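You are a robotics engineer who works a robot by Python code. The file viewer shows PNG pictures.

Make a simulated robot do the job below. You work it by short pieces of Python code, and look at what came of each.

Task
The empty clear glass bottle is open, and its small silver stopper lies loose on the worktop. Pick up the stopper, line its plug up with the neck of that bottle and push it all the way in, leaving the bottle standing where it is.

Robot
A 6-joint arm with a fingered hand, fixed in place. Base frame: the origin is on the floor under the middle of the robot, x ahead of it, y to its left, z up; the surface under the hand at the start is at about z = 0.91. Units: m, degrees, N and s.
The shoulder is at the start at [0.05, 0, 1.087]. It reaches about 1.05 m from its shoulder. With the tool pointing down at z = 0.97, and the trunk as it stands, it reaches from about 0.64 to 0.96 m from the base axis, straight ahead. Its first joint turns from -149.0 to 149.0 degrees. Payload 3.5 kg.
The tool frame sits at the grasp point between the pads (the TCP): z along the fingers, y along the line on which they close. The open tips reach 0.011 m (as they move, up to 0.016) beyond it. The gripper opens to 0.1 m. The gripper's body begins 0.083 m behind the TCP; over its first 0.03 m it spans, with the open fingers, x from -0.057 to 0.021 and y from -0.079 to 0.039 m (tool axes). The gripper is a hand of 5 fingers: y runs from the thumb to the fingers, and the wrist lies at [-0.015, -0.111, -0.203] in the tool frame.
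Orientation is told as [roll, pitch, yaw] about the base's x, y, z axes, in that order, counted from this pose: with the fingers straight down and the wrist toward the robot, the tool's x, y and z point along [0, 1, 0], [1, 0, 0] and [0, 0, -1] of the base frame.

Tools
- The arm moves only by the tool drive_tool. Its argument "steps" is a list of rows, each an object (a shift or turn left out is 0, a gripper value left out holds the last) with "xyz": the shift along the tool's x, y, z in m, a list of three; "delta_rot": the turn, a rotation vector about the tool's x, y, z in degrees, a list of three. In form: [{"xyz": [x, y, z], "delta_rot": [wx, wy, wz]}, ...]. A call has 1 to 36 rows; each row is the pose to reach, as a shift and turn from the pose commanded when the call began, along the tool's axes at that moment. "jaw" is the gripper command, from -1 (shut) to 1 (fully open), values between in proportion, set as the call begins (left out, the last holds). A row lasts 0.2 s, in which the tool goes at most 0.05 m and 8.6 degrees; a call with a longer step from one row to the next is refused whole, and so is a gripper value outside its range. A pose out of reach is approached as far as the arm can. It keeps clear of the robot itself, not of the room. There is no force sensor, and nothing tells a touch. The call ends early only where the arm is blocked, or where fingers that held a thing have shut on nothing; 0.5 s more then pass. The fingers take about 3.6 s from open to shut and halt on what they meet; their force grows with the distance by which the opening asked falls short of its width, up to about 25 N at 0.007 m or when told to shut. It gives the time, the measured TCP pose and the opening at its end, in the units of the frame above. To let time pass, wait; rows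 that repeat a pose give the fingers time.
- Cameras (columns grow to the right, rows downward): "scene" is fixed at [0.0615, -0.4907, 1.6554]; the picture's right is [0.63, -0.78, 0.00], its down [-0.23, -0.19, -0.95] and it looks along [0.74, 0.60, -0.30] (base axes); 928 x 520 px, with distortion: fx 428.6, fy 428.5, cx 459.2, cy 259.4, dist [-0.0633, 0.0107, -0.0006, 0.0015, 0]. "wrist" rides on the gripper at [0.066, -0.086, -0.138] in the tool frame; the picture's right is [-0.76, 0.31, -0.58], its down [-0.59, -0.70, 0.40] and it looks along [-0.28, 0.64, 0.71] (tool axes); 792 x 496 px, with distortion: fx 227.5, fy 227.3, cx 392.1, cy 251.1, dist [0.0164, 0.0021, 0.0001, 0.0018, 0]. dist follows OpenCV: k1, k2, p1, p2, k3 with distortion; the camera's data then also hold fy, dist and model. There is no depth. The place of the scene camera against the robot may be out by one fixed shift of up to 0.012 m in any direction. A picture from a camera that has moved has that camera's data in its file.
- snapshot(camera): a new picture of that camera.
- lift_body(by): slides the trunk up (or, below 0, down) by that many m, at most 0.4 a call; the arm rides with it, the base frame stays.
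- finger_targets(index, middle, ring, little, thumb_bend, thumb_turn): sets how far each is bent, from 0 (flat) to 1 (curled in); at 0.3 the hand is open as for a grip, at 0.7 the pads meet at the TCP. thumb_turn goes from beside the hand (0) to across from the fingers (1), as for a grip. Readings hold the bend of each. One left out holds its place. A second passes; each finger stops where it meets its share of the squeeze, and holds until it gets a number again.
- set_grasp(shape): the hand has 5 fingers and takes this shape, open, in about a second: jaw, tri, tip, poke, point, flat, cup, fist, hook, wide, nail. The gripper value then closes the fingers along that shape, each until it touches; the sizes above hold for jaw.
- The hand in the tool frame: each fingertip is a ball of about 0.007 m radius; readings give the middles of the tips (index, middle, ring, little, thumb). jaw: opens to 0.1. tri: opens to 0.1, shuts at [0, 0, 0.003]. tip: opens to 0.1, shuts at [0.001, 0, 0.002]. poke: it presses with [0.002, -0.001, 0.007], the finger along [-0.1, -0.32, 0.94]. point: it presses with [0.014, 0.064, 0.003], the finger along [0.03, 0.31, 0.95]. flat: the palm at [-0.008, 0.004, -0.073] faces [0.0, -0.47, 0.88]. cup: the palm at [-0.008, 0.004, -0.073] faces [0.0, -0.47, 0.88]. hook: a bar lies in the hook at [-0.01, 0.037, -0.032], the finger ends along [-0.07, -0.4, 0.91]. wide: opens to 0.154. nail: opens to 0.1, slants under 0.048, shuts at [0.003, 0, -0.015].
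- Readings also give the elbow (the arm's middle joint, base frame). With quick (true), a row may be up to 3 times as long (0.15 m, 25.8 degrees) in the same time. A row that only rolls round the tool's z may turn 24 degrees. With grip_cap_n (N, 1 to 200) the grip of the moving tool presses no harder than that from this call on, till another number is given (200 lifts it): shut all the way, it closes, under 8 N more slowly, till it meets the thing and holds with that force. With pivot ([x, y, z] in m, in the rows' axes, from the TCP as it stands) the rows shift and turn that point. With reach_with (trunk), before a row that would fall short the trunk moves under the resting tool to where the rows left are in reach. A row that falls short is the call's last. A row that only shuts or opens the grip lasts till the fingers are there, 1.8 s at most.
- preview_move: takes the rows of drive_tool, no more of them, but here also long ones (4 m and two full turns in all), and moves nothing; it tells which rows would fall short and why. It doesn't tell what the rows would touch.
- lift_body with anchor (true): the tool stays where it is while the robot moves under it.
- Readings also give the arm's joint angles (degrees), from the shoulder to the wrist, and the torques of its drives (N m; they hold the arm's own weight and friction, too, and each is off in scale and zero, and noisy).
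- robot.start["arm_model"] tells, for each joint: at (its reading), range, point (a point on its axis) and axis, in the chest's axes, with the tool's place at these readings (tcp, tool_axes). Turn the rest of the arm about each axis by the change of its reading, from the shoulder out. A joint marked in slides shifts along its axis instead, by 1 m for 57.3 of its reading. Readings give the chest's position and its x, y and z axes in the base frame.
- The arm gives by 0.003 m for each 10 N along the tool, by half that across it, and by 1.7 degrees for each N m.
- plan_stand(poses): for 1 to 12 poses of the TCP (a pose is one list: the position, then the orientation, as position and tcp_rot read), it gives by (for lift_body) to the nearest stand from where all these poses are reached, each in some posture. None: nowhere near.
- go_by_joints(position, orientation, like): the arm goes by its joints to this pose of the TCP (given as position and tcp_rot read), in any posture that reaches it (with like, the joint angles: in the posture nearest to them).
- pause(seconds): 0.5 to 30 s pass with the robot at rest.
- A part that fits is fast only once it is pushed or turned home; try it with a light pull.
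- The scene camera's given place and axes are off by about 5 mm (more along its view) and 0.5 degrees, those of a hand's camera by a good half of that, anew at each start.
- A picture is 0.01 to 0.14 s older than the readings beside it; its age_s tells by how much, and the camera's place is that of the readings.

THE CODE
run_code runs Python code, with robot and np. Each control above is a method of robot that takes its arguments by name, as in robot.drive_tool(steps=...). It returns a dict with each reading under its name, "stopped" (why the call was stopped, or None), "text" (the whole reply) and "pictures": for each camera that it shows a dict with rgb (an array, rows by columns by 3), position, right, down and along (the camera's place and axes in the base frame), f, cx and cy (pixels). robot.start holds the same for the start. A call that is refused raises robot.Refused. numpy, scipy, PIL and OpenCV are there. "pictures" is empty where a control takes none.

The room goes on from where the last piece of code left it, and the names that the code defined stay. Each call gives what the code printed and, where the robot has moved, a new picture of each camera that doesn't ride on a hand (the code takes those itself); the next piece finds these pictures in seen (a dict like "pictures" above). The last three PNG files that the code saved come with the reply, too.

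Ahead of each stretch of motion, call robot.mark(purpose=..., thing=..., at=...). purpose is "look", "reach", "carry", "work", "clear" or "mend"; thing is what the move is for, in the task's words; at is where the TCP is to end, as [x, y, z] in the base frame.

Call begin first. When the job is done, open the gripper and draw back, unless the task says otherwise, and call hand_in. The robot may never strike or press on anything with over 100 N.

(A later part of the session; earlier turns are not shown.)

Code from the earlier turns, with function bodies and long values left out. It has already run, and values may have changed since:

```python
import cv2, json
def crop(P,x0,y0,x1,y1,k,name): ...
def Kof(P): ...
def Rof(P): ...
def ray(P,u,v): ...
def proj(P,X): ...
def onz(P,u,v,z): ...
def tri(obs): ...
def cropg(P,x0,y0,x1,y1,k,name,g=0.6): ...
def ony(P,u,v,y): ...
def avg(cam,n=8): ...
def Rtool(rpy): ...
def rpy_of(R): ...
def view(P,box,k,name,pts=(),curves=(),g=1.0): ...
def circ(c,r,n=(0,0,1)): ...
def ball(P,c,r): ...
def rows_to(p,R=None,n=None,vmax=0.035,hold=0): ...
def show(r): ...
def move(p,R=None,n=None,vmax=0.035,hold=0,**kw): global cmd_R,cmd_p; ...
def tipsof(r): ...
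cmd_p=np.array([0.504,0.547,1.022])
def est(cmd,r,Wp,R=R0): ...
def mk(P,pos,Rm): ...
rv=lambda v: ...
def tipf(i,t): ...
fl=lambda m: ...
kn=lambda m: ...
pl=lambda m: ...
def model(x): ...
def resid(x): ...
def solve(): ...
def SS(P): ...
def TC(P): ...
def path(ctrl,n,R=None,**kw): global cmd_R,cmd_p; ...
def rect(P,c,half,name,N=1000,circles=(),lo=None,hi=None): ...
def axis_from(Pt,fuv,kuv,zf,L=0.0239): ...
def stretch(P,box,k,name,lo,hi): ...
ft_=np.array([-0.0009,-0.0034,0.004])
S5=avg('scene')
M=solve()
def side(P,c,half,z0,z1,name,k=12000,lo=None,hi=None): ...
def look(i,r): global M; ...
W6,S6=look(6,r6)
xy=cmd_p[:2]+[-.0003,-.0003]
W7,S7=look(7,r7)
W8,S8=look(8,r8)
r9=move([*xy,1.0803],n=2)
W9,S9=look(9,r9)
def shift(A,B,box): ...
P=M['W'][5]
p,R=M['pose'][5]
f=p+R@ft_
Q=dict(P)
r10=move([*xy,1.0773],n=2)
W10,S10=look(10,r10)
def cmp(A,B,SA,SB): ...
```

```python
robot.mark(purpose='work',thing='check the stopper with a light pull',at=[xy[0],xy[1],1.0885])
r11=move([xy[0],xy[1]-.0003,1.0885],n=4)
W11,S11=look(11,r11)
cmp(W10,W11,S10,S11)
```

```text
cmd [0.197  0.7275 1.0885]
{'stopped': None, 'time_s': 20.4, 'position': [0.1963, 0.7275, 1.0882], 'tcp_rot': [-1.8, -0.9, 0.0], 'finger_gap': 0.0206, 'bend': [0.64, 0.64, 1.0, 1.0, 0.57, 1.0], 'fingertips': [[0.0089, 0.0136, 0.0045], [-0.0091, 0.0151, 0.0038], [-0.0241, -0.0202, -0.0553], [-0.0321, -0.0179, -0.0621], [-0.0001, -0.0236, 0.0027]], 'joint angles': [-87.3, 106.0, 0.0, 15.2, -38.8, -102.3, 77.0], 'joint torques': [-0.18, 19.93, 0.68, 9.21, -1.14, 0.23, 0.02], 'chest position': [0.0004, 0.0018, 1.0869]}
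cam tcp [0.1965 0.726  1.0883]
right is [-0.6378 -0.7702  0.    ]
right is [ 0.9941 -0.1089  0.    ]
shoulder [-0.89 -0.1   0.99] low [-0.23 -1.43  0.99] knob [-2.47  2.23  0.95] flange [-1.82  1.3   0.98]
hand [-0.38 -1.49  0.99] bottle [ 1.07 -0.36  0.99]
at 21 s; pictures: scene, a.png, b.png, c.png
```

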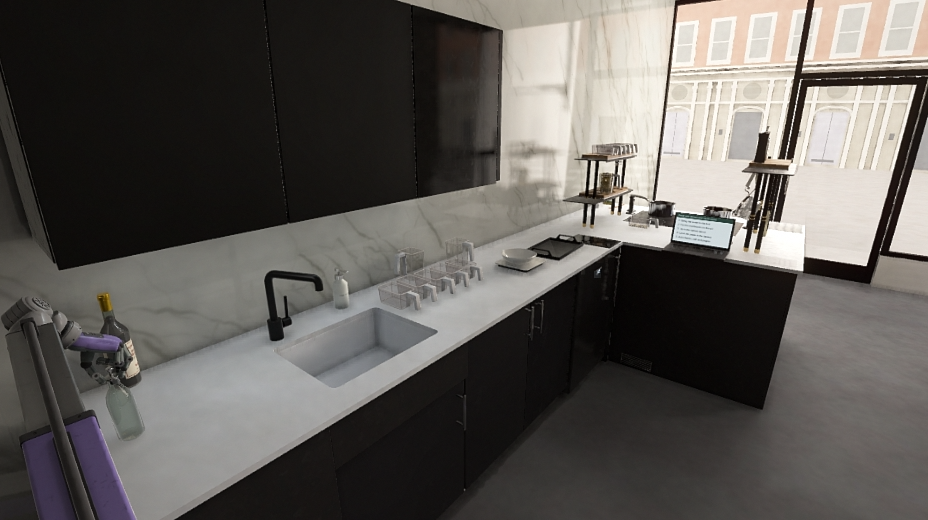

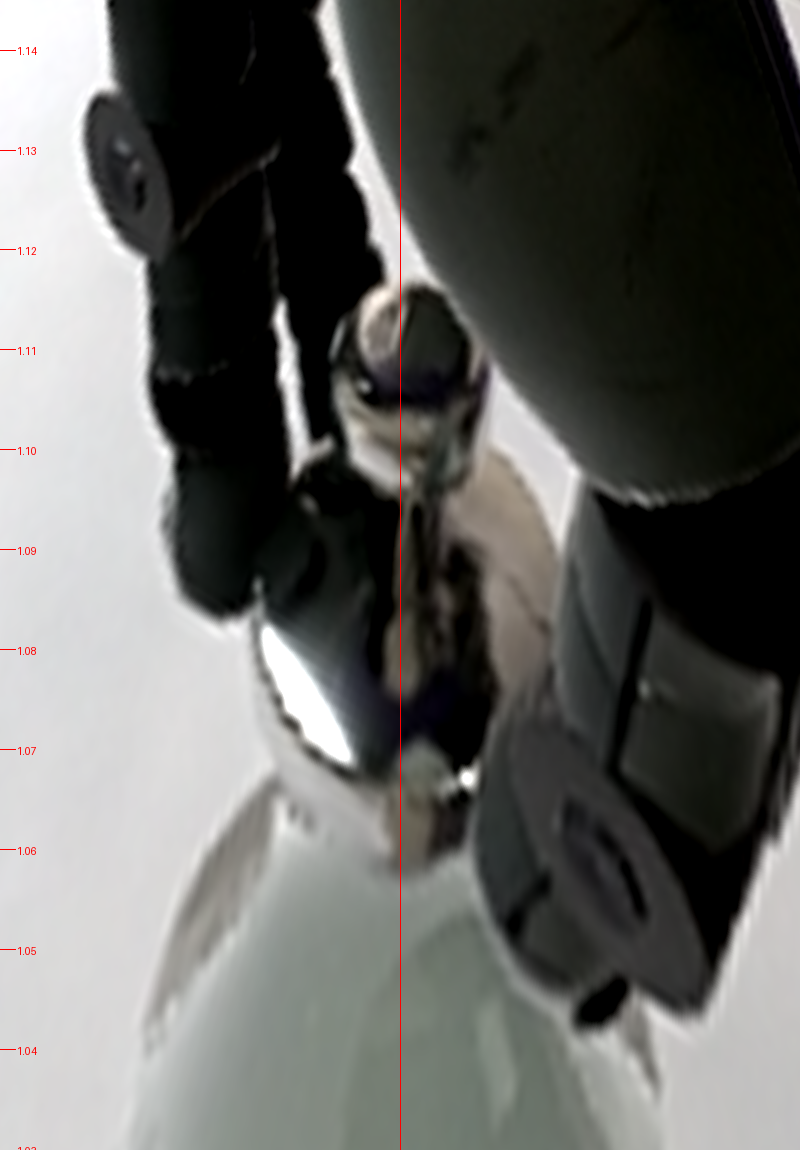

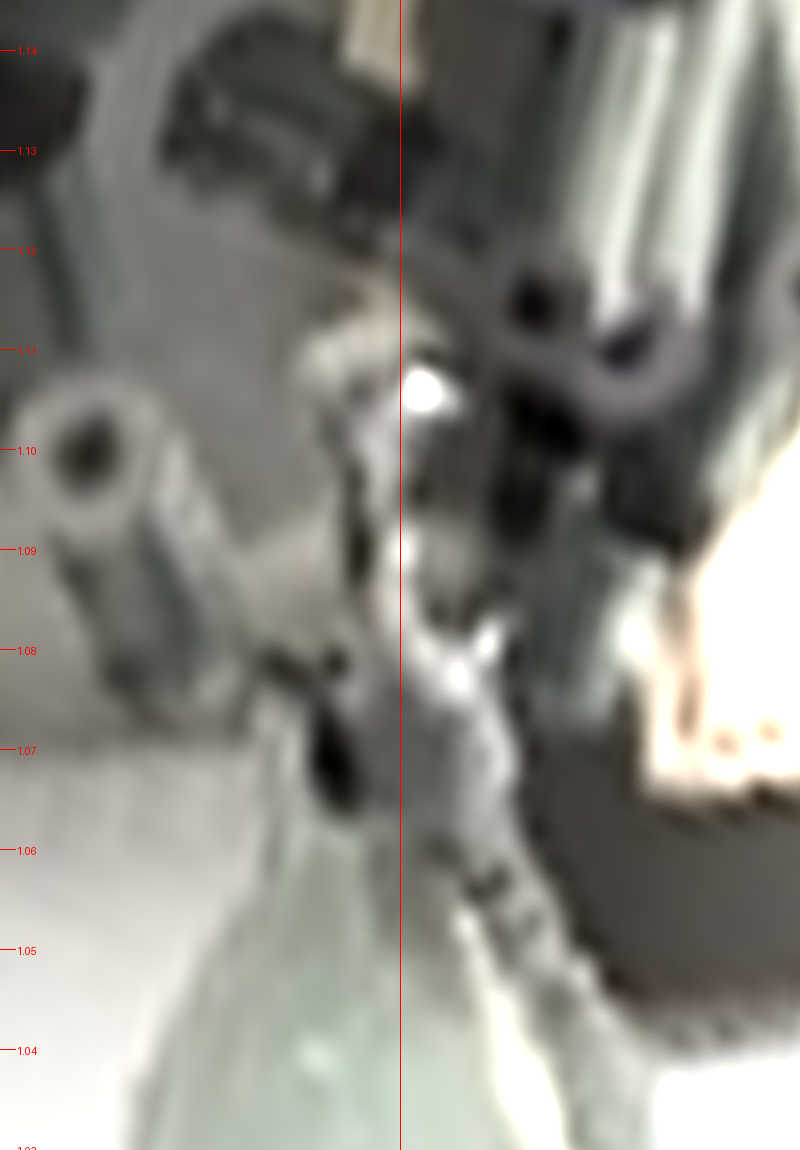

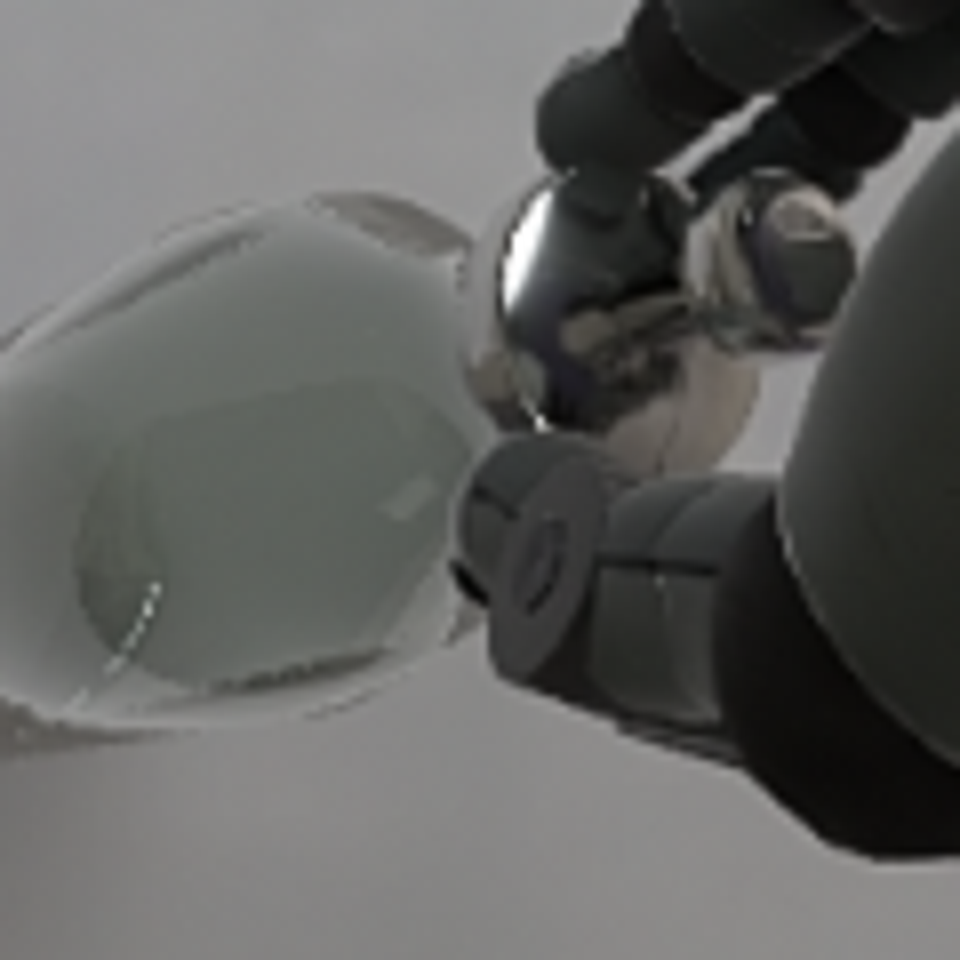

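```python
print('scene foot',shift(S10,S11,(113,422,148,446)),'shoulder',shift(S10,S11,(101,390,138,404)))
b0=np.array([.193,.7265,.915])
for d in np.eye(3)*.001: print(proj(S11,b0+d)-proj(S11,b0),proj(W11,b0+d)-proj(W11,b0))
view(W10,(260,260,400,380),7,'a.png',curves=[circ(b0,.030)])
view(W11,(260,260,400,380),7,'b.png',curves=[circ(b0,.030)])
```

```text
scene foot [ 1.54 -0.53  0.99] shoulder [ 0.55 -0.45  0.99]
[[ 0.4342 -0.192 ]] [[ 0.4249 -0.7294]]
[[-0.1092 -0.1714]] [[-0.6675 -0.3877]]
[[-0.1013 -0.316 ]] [[ 0.2746 -0.1152]]
at 21 s; pictures: a.png, b.png
```

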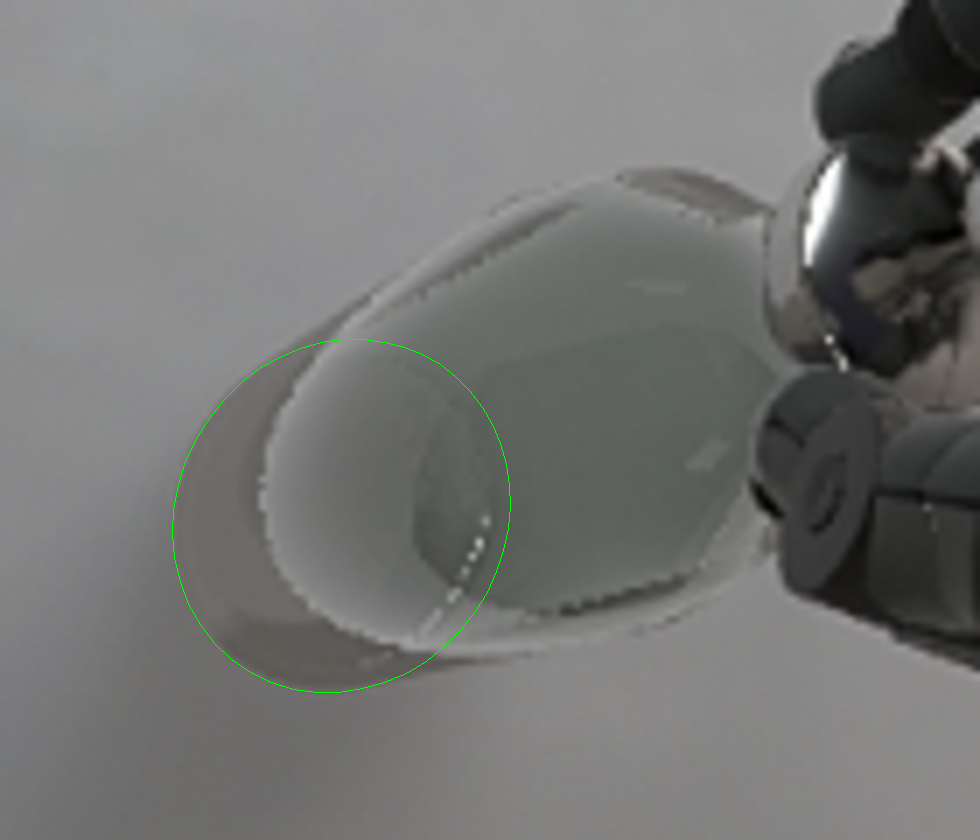

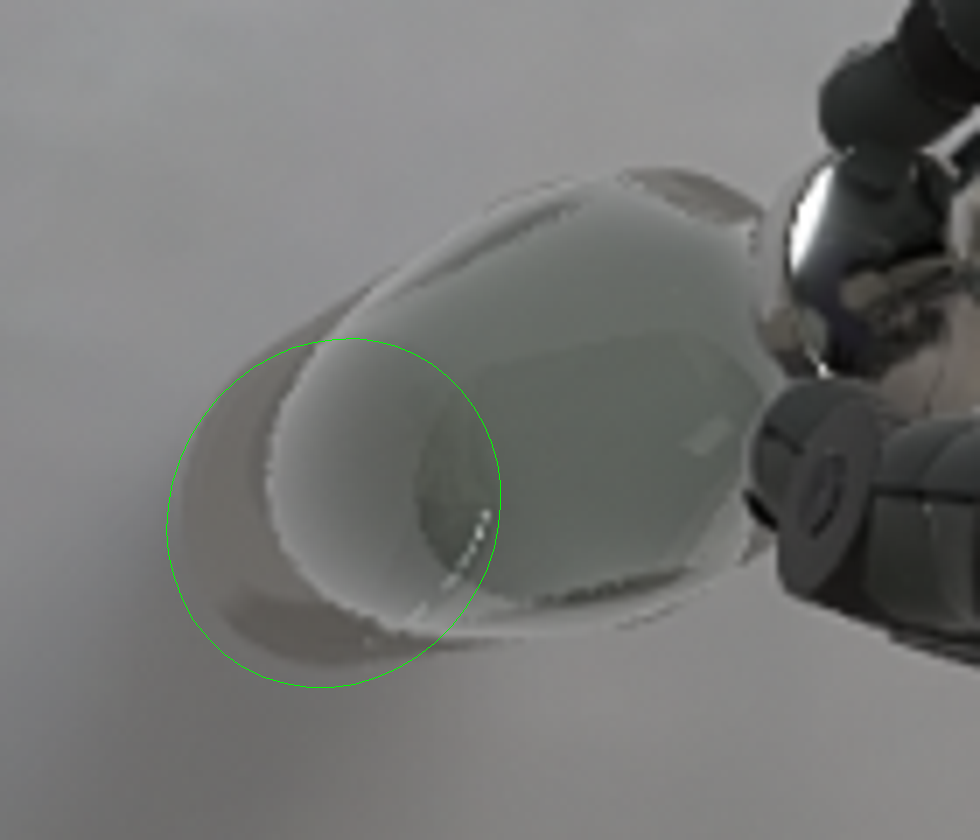

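```python
robot.mark(purpose='work',thing='settle the stoppered bottle flat on the worktop',at=[0.2013,0.7275,1.0855])
r12=move([0.2013,0.7275,1.0855],n=3)
robot.mark(purpose='clear',thing='stopper in the clear glass bottle',at=[0.22,0.59,1.135])
r13=move(cmd_p,n=1,jaw=0.1)
W13,S13=look(13,r13)
```

```text
cmd [0.2013 0.7275 1.0855]
{'stopped': None, 'time_s': 21.6, 'position': [0.2024, 0.7273, 1.0853], 'tcp_rot': [-1.8, -0.9, 0.0], 'finger_gap': 0.0216, 'bend': [0.64, 0.64, 1.0, 1.0, 0.57, 1.0], 'fingertips': [[0.0091, 0.014, 0.0039], [-0.0084, 0.0144, 0.0047], [-0.0241, -0.0202, -0.0553], [-0.0321, -0.0179, -0.0621], [-0.0009, -0.025, 0.0031]], 'joint angles': [-86.9, 105.8, 0.0, 15.2, -38.7, -101.9, 76.8], 'joint torques': [-0.33, 17.04, 0.62, 8.28, -0.73, 0.13, 0.06], 'chest position': [0.0004, 0.0015, 1.0871]}
cmd [0.2013 0.7275 1.0855]
{'stopped': None, 'time_s': 23.4, 'position': [0.2022, 0.7277, 1.0849], 'tcp_rot': [-1.8, -0.9, 0.0], 'finger_gap': 0.0557, 'bend': [0.48, 0.48, 0.94, 0.96, 0.47, 1.0], 'fingertips': [[0.009, 0.0351, 0.0033], [-0.0092, 0.0333, 0.0043], [-0.024, -0.0172, -0.0412], [-0.0332, -0.0163, -0.0502], [-0.0009, -0.0365, 0.0025]], 'joint angles': [-87.0, 105.8, 0.0, 15.2, -38.8, -101.8, 76.8], 'joint torques': [-0.27, 18.32, 0.6, 8.77, -0.87, 0.15, 0.05], 'chest position': [0.0004, 0.0016, 1.0871]}
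cam tcp [0.2001 0.7276 1.085 ]
right is [-0.6662 -0.7458  0.    ]
right is [ 0.9941 -0.1089  0.    ]
at 23 s; pictures: scene, a.png, b.png, c.png
```

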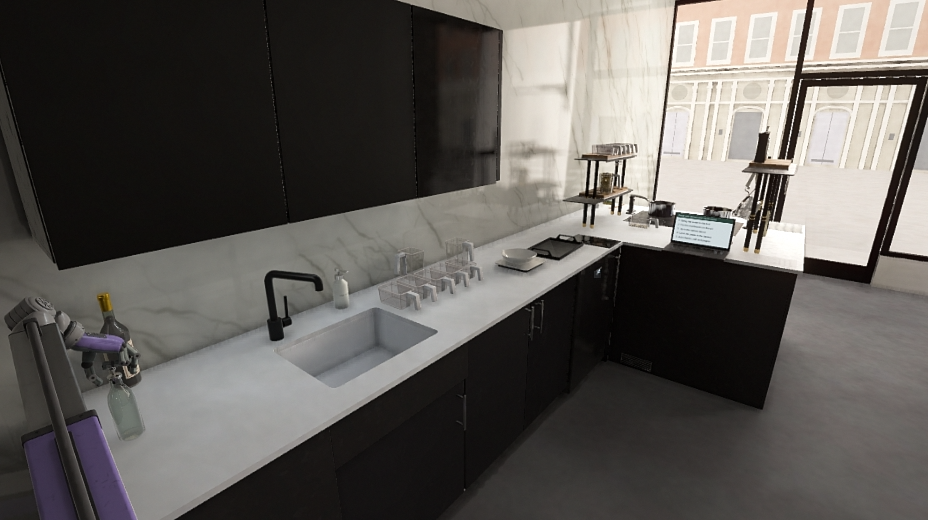

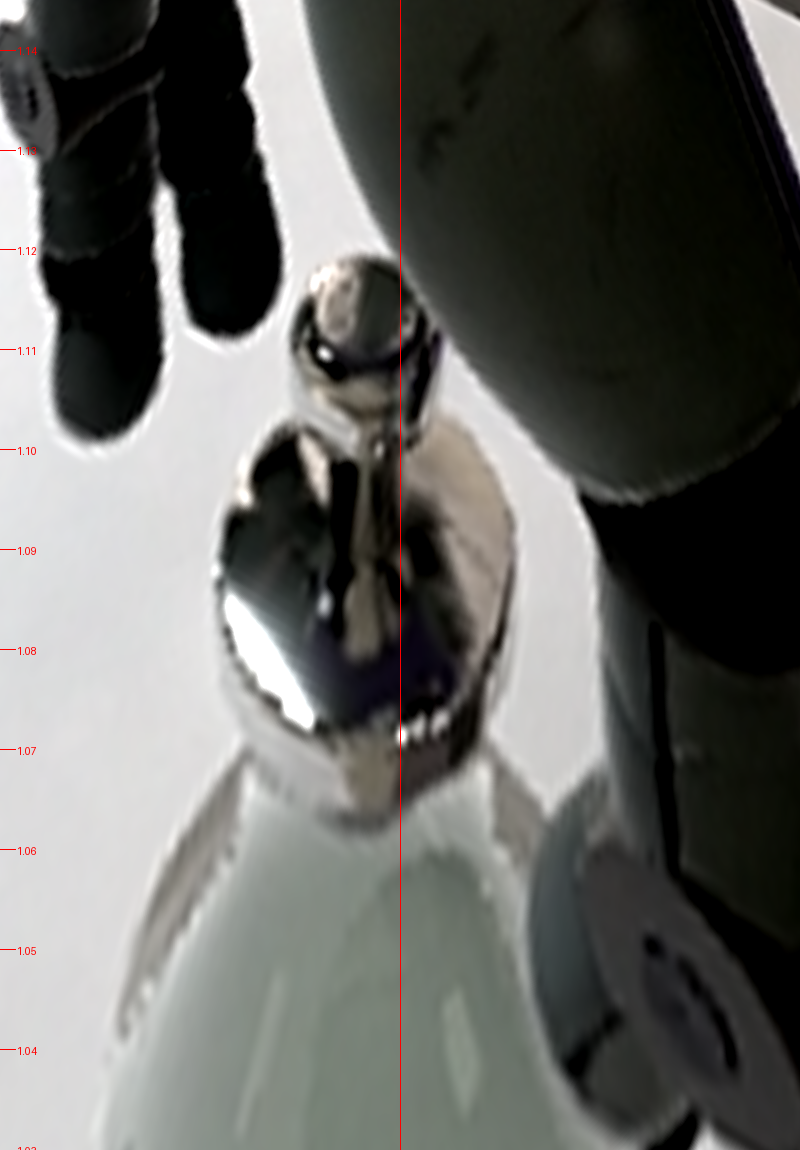

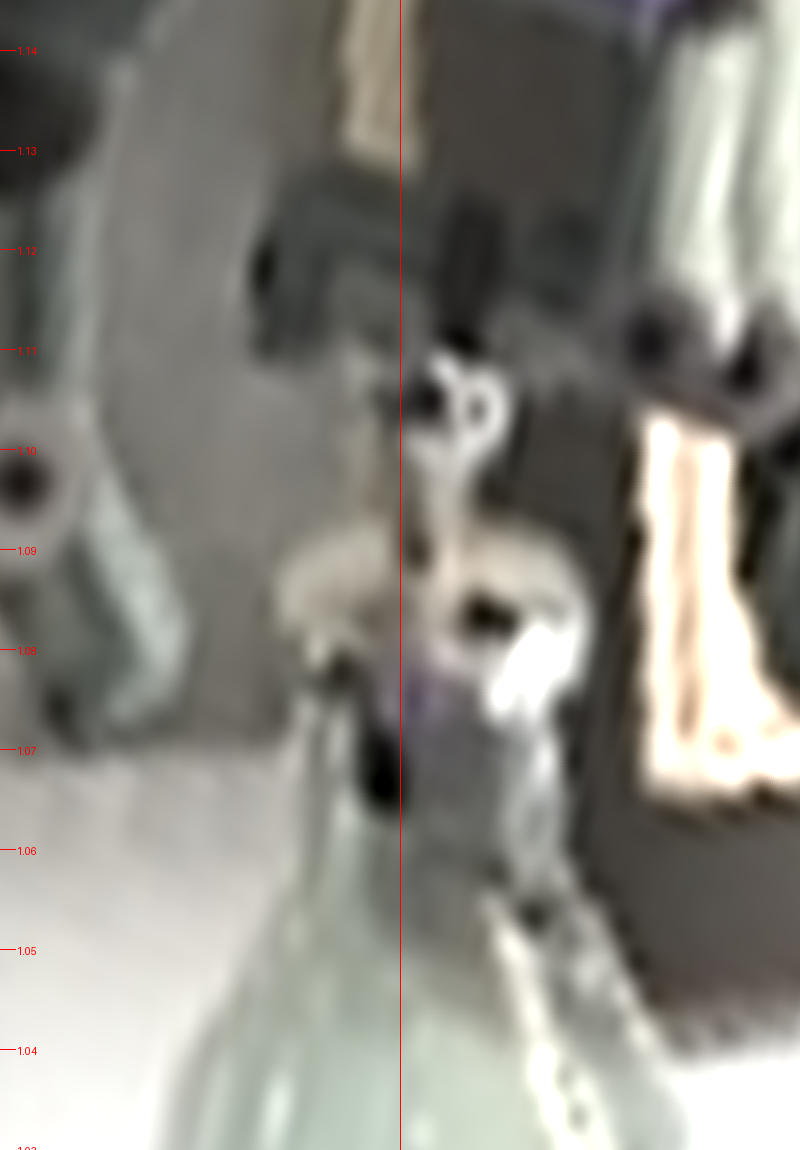

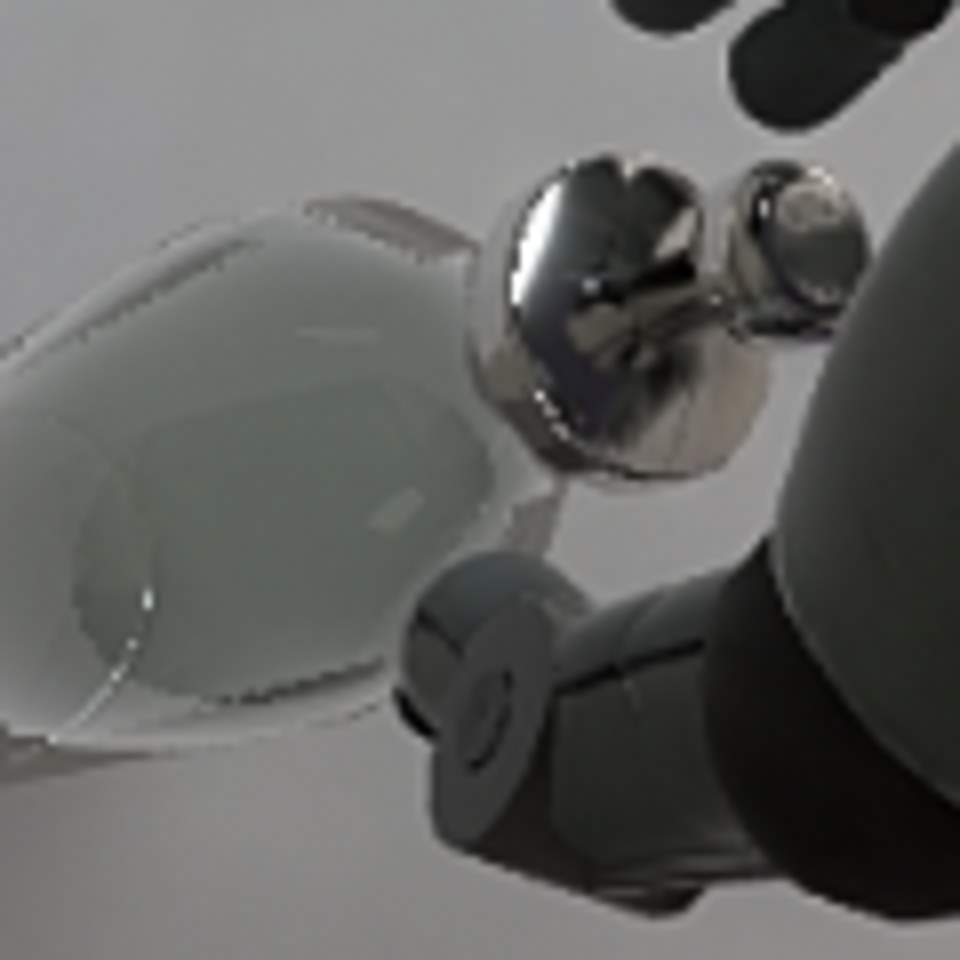

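```python
robot.mark(purpose='clear',thing='stoppered clear glass bottle',at=[0.19,0.58,1.13])
r14=path([[0.2013,0.70,1.112],[0.19,0.58,1.13]],9,jaw=1)
W14=avg('wrist',4);S14=avg('scene',6)
view(S14,(85,345,165,450),9,'a.png',g=.8)
view(W14,(0,0,792,496),1.5,'b.png')
u,v=proj(W14,[.198,.7265,1.075])[0].astype(int);view(W14,(u-70,v-60,u+70,v+60),7,'c.png')
```

```text
cmd [0.19 0.58 1.13]
{'stopped': None, 'time_s': 25.5, 'position': [0.1878, 0.5799, 1.1309], 'tcp_rot': [-1.7, -0.7, 0.0], 'finger_gap': 0.0999, 'bend': [0.3, 0.3, 0.93, 0.96, 0.28, 0.98], 'fingertips': [[0.0089, 0.055, -0.0008], [-0.0083, 0.0566, 0.004], [-0.024, -0.0172, -0.0412], [-0.0327, -0.0171, -0.0495], [-0.0003, -0.0579, 0.003]], 'joint angles': [-87.4, 113.4, 0.0, 8.0, -40.1, -108.0, 72.1], 'joint torques': [-0.3, 14.43, 0.7, 12.15, -0.88, 0.15, 0.02], 'chest position': [-0.0013, 0.0017, 1.0864]}
at 26 s; pictures: scene, a.png, b.png, c.png
```

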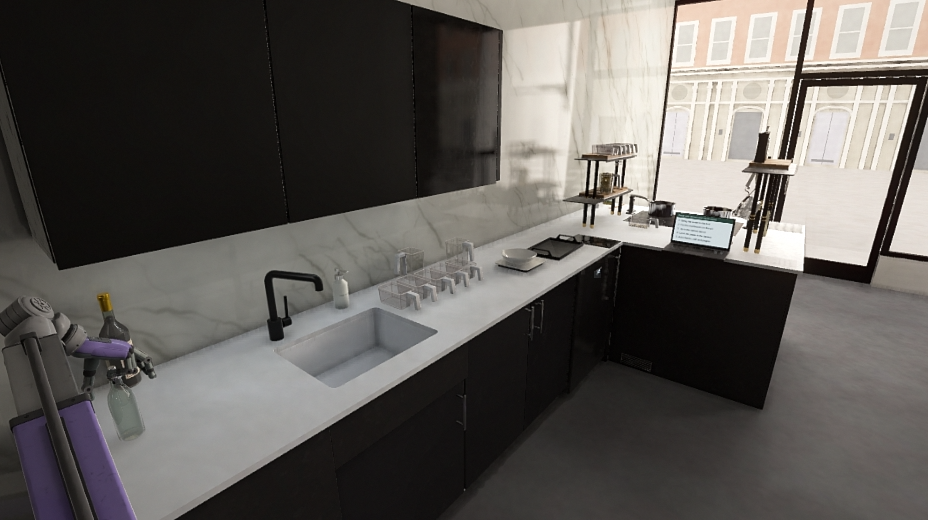

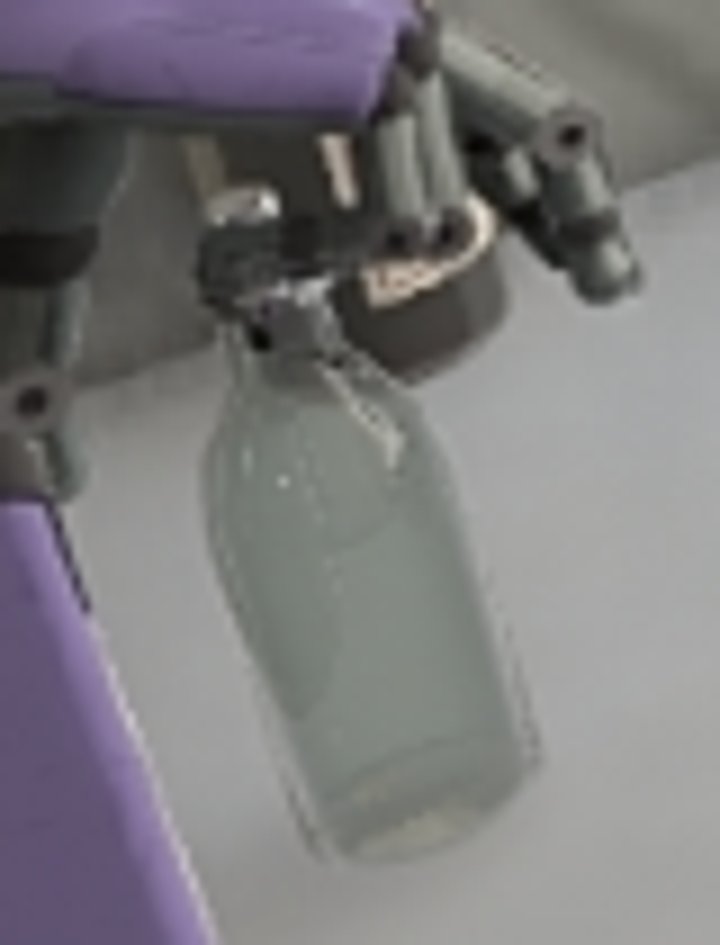

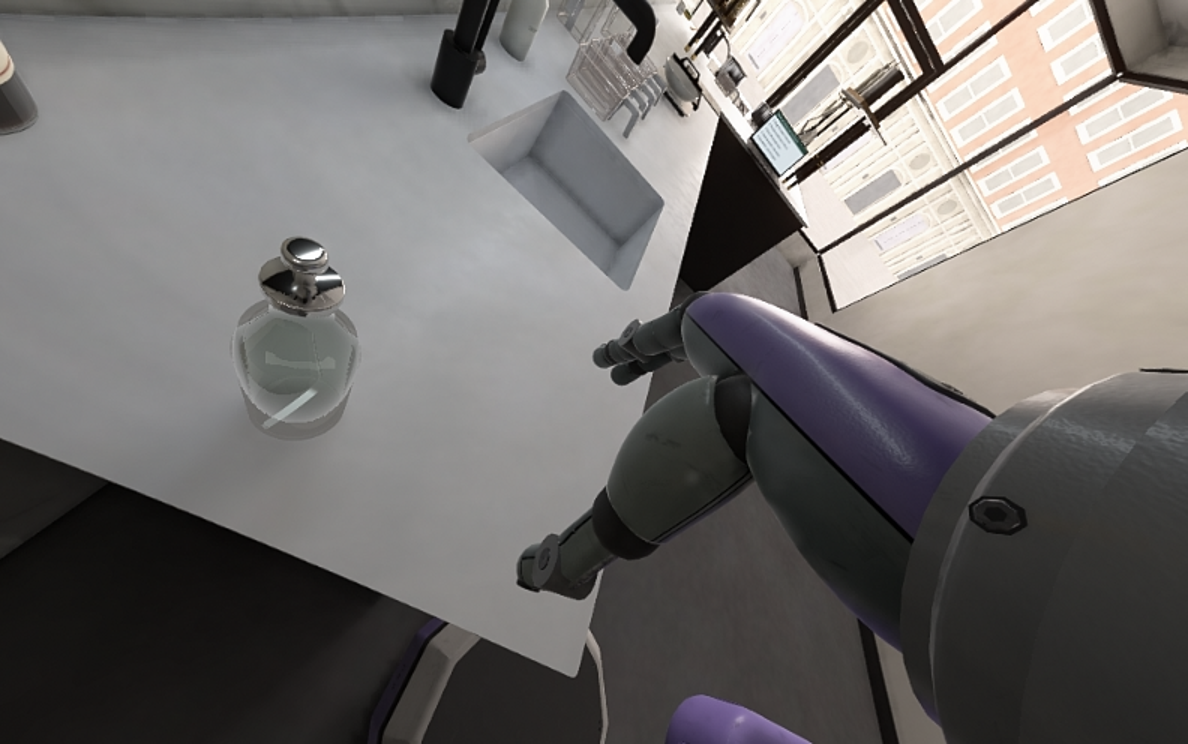

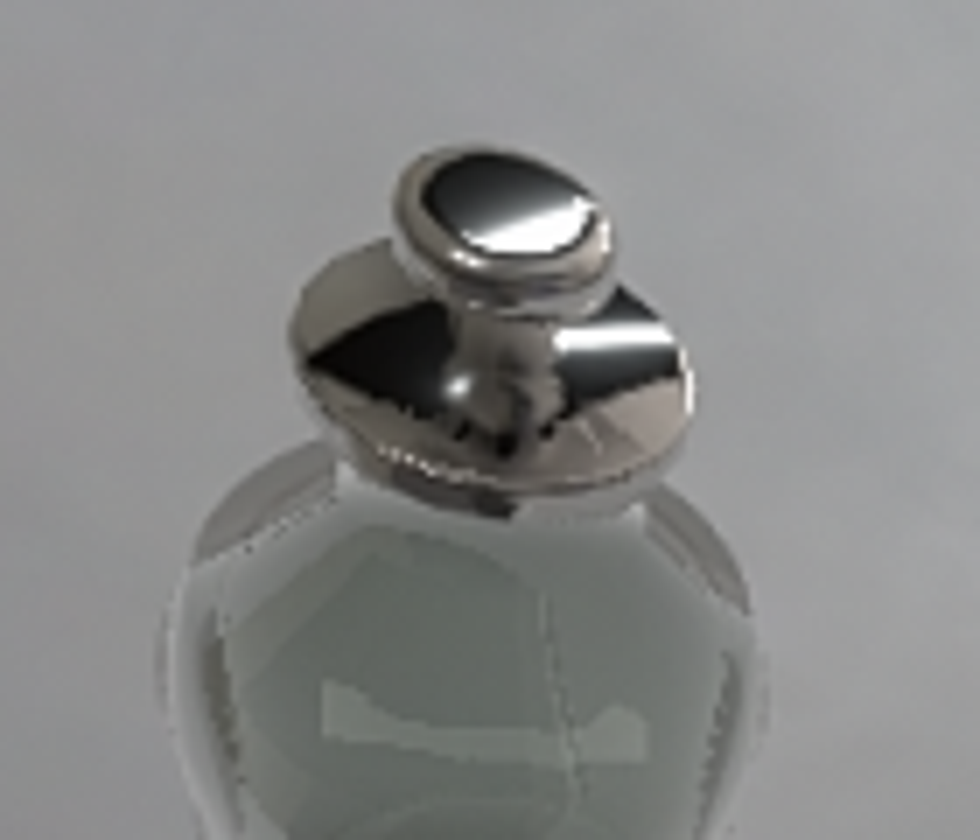

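Request:
hand_in()

```text
Handed in.
```

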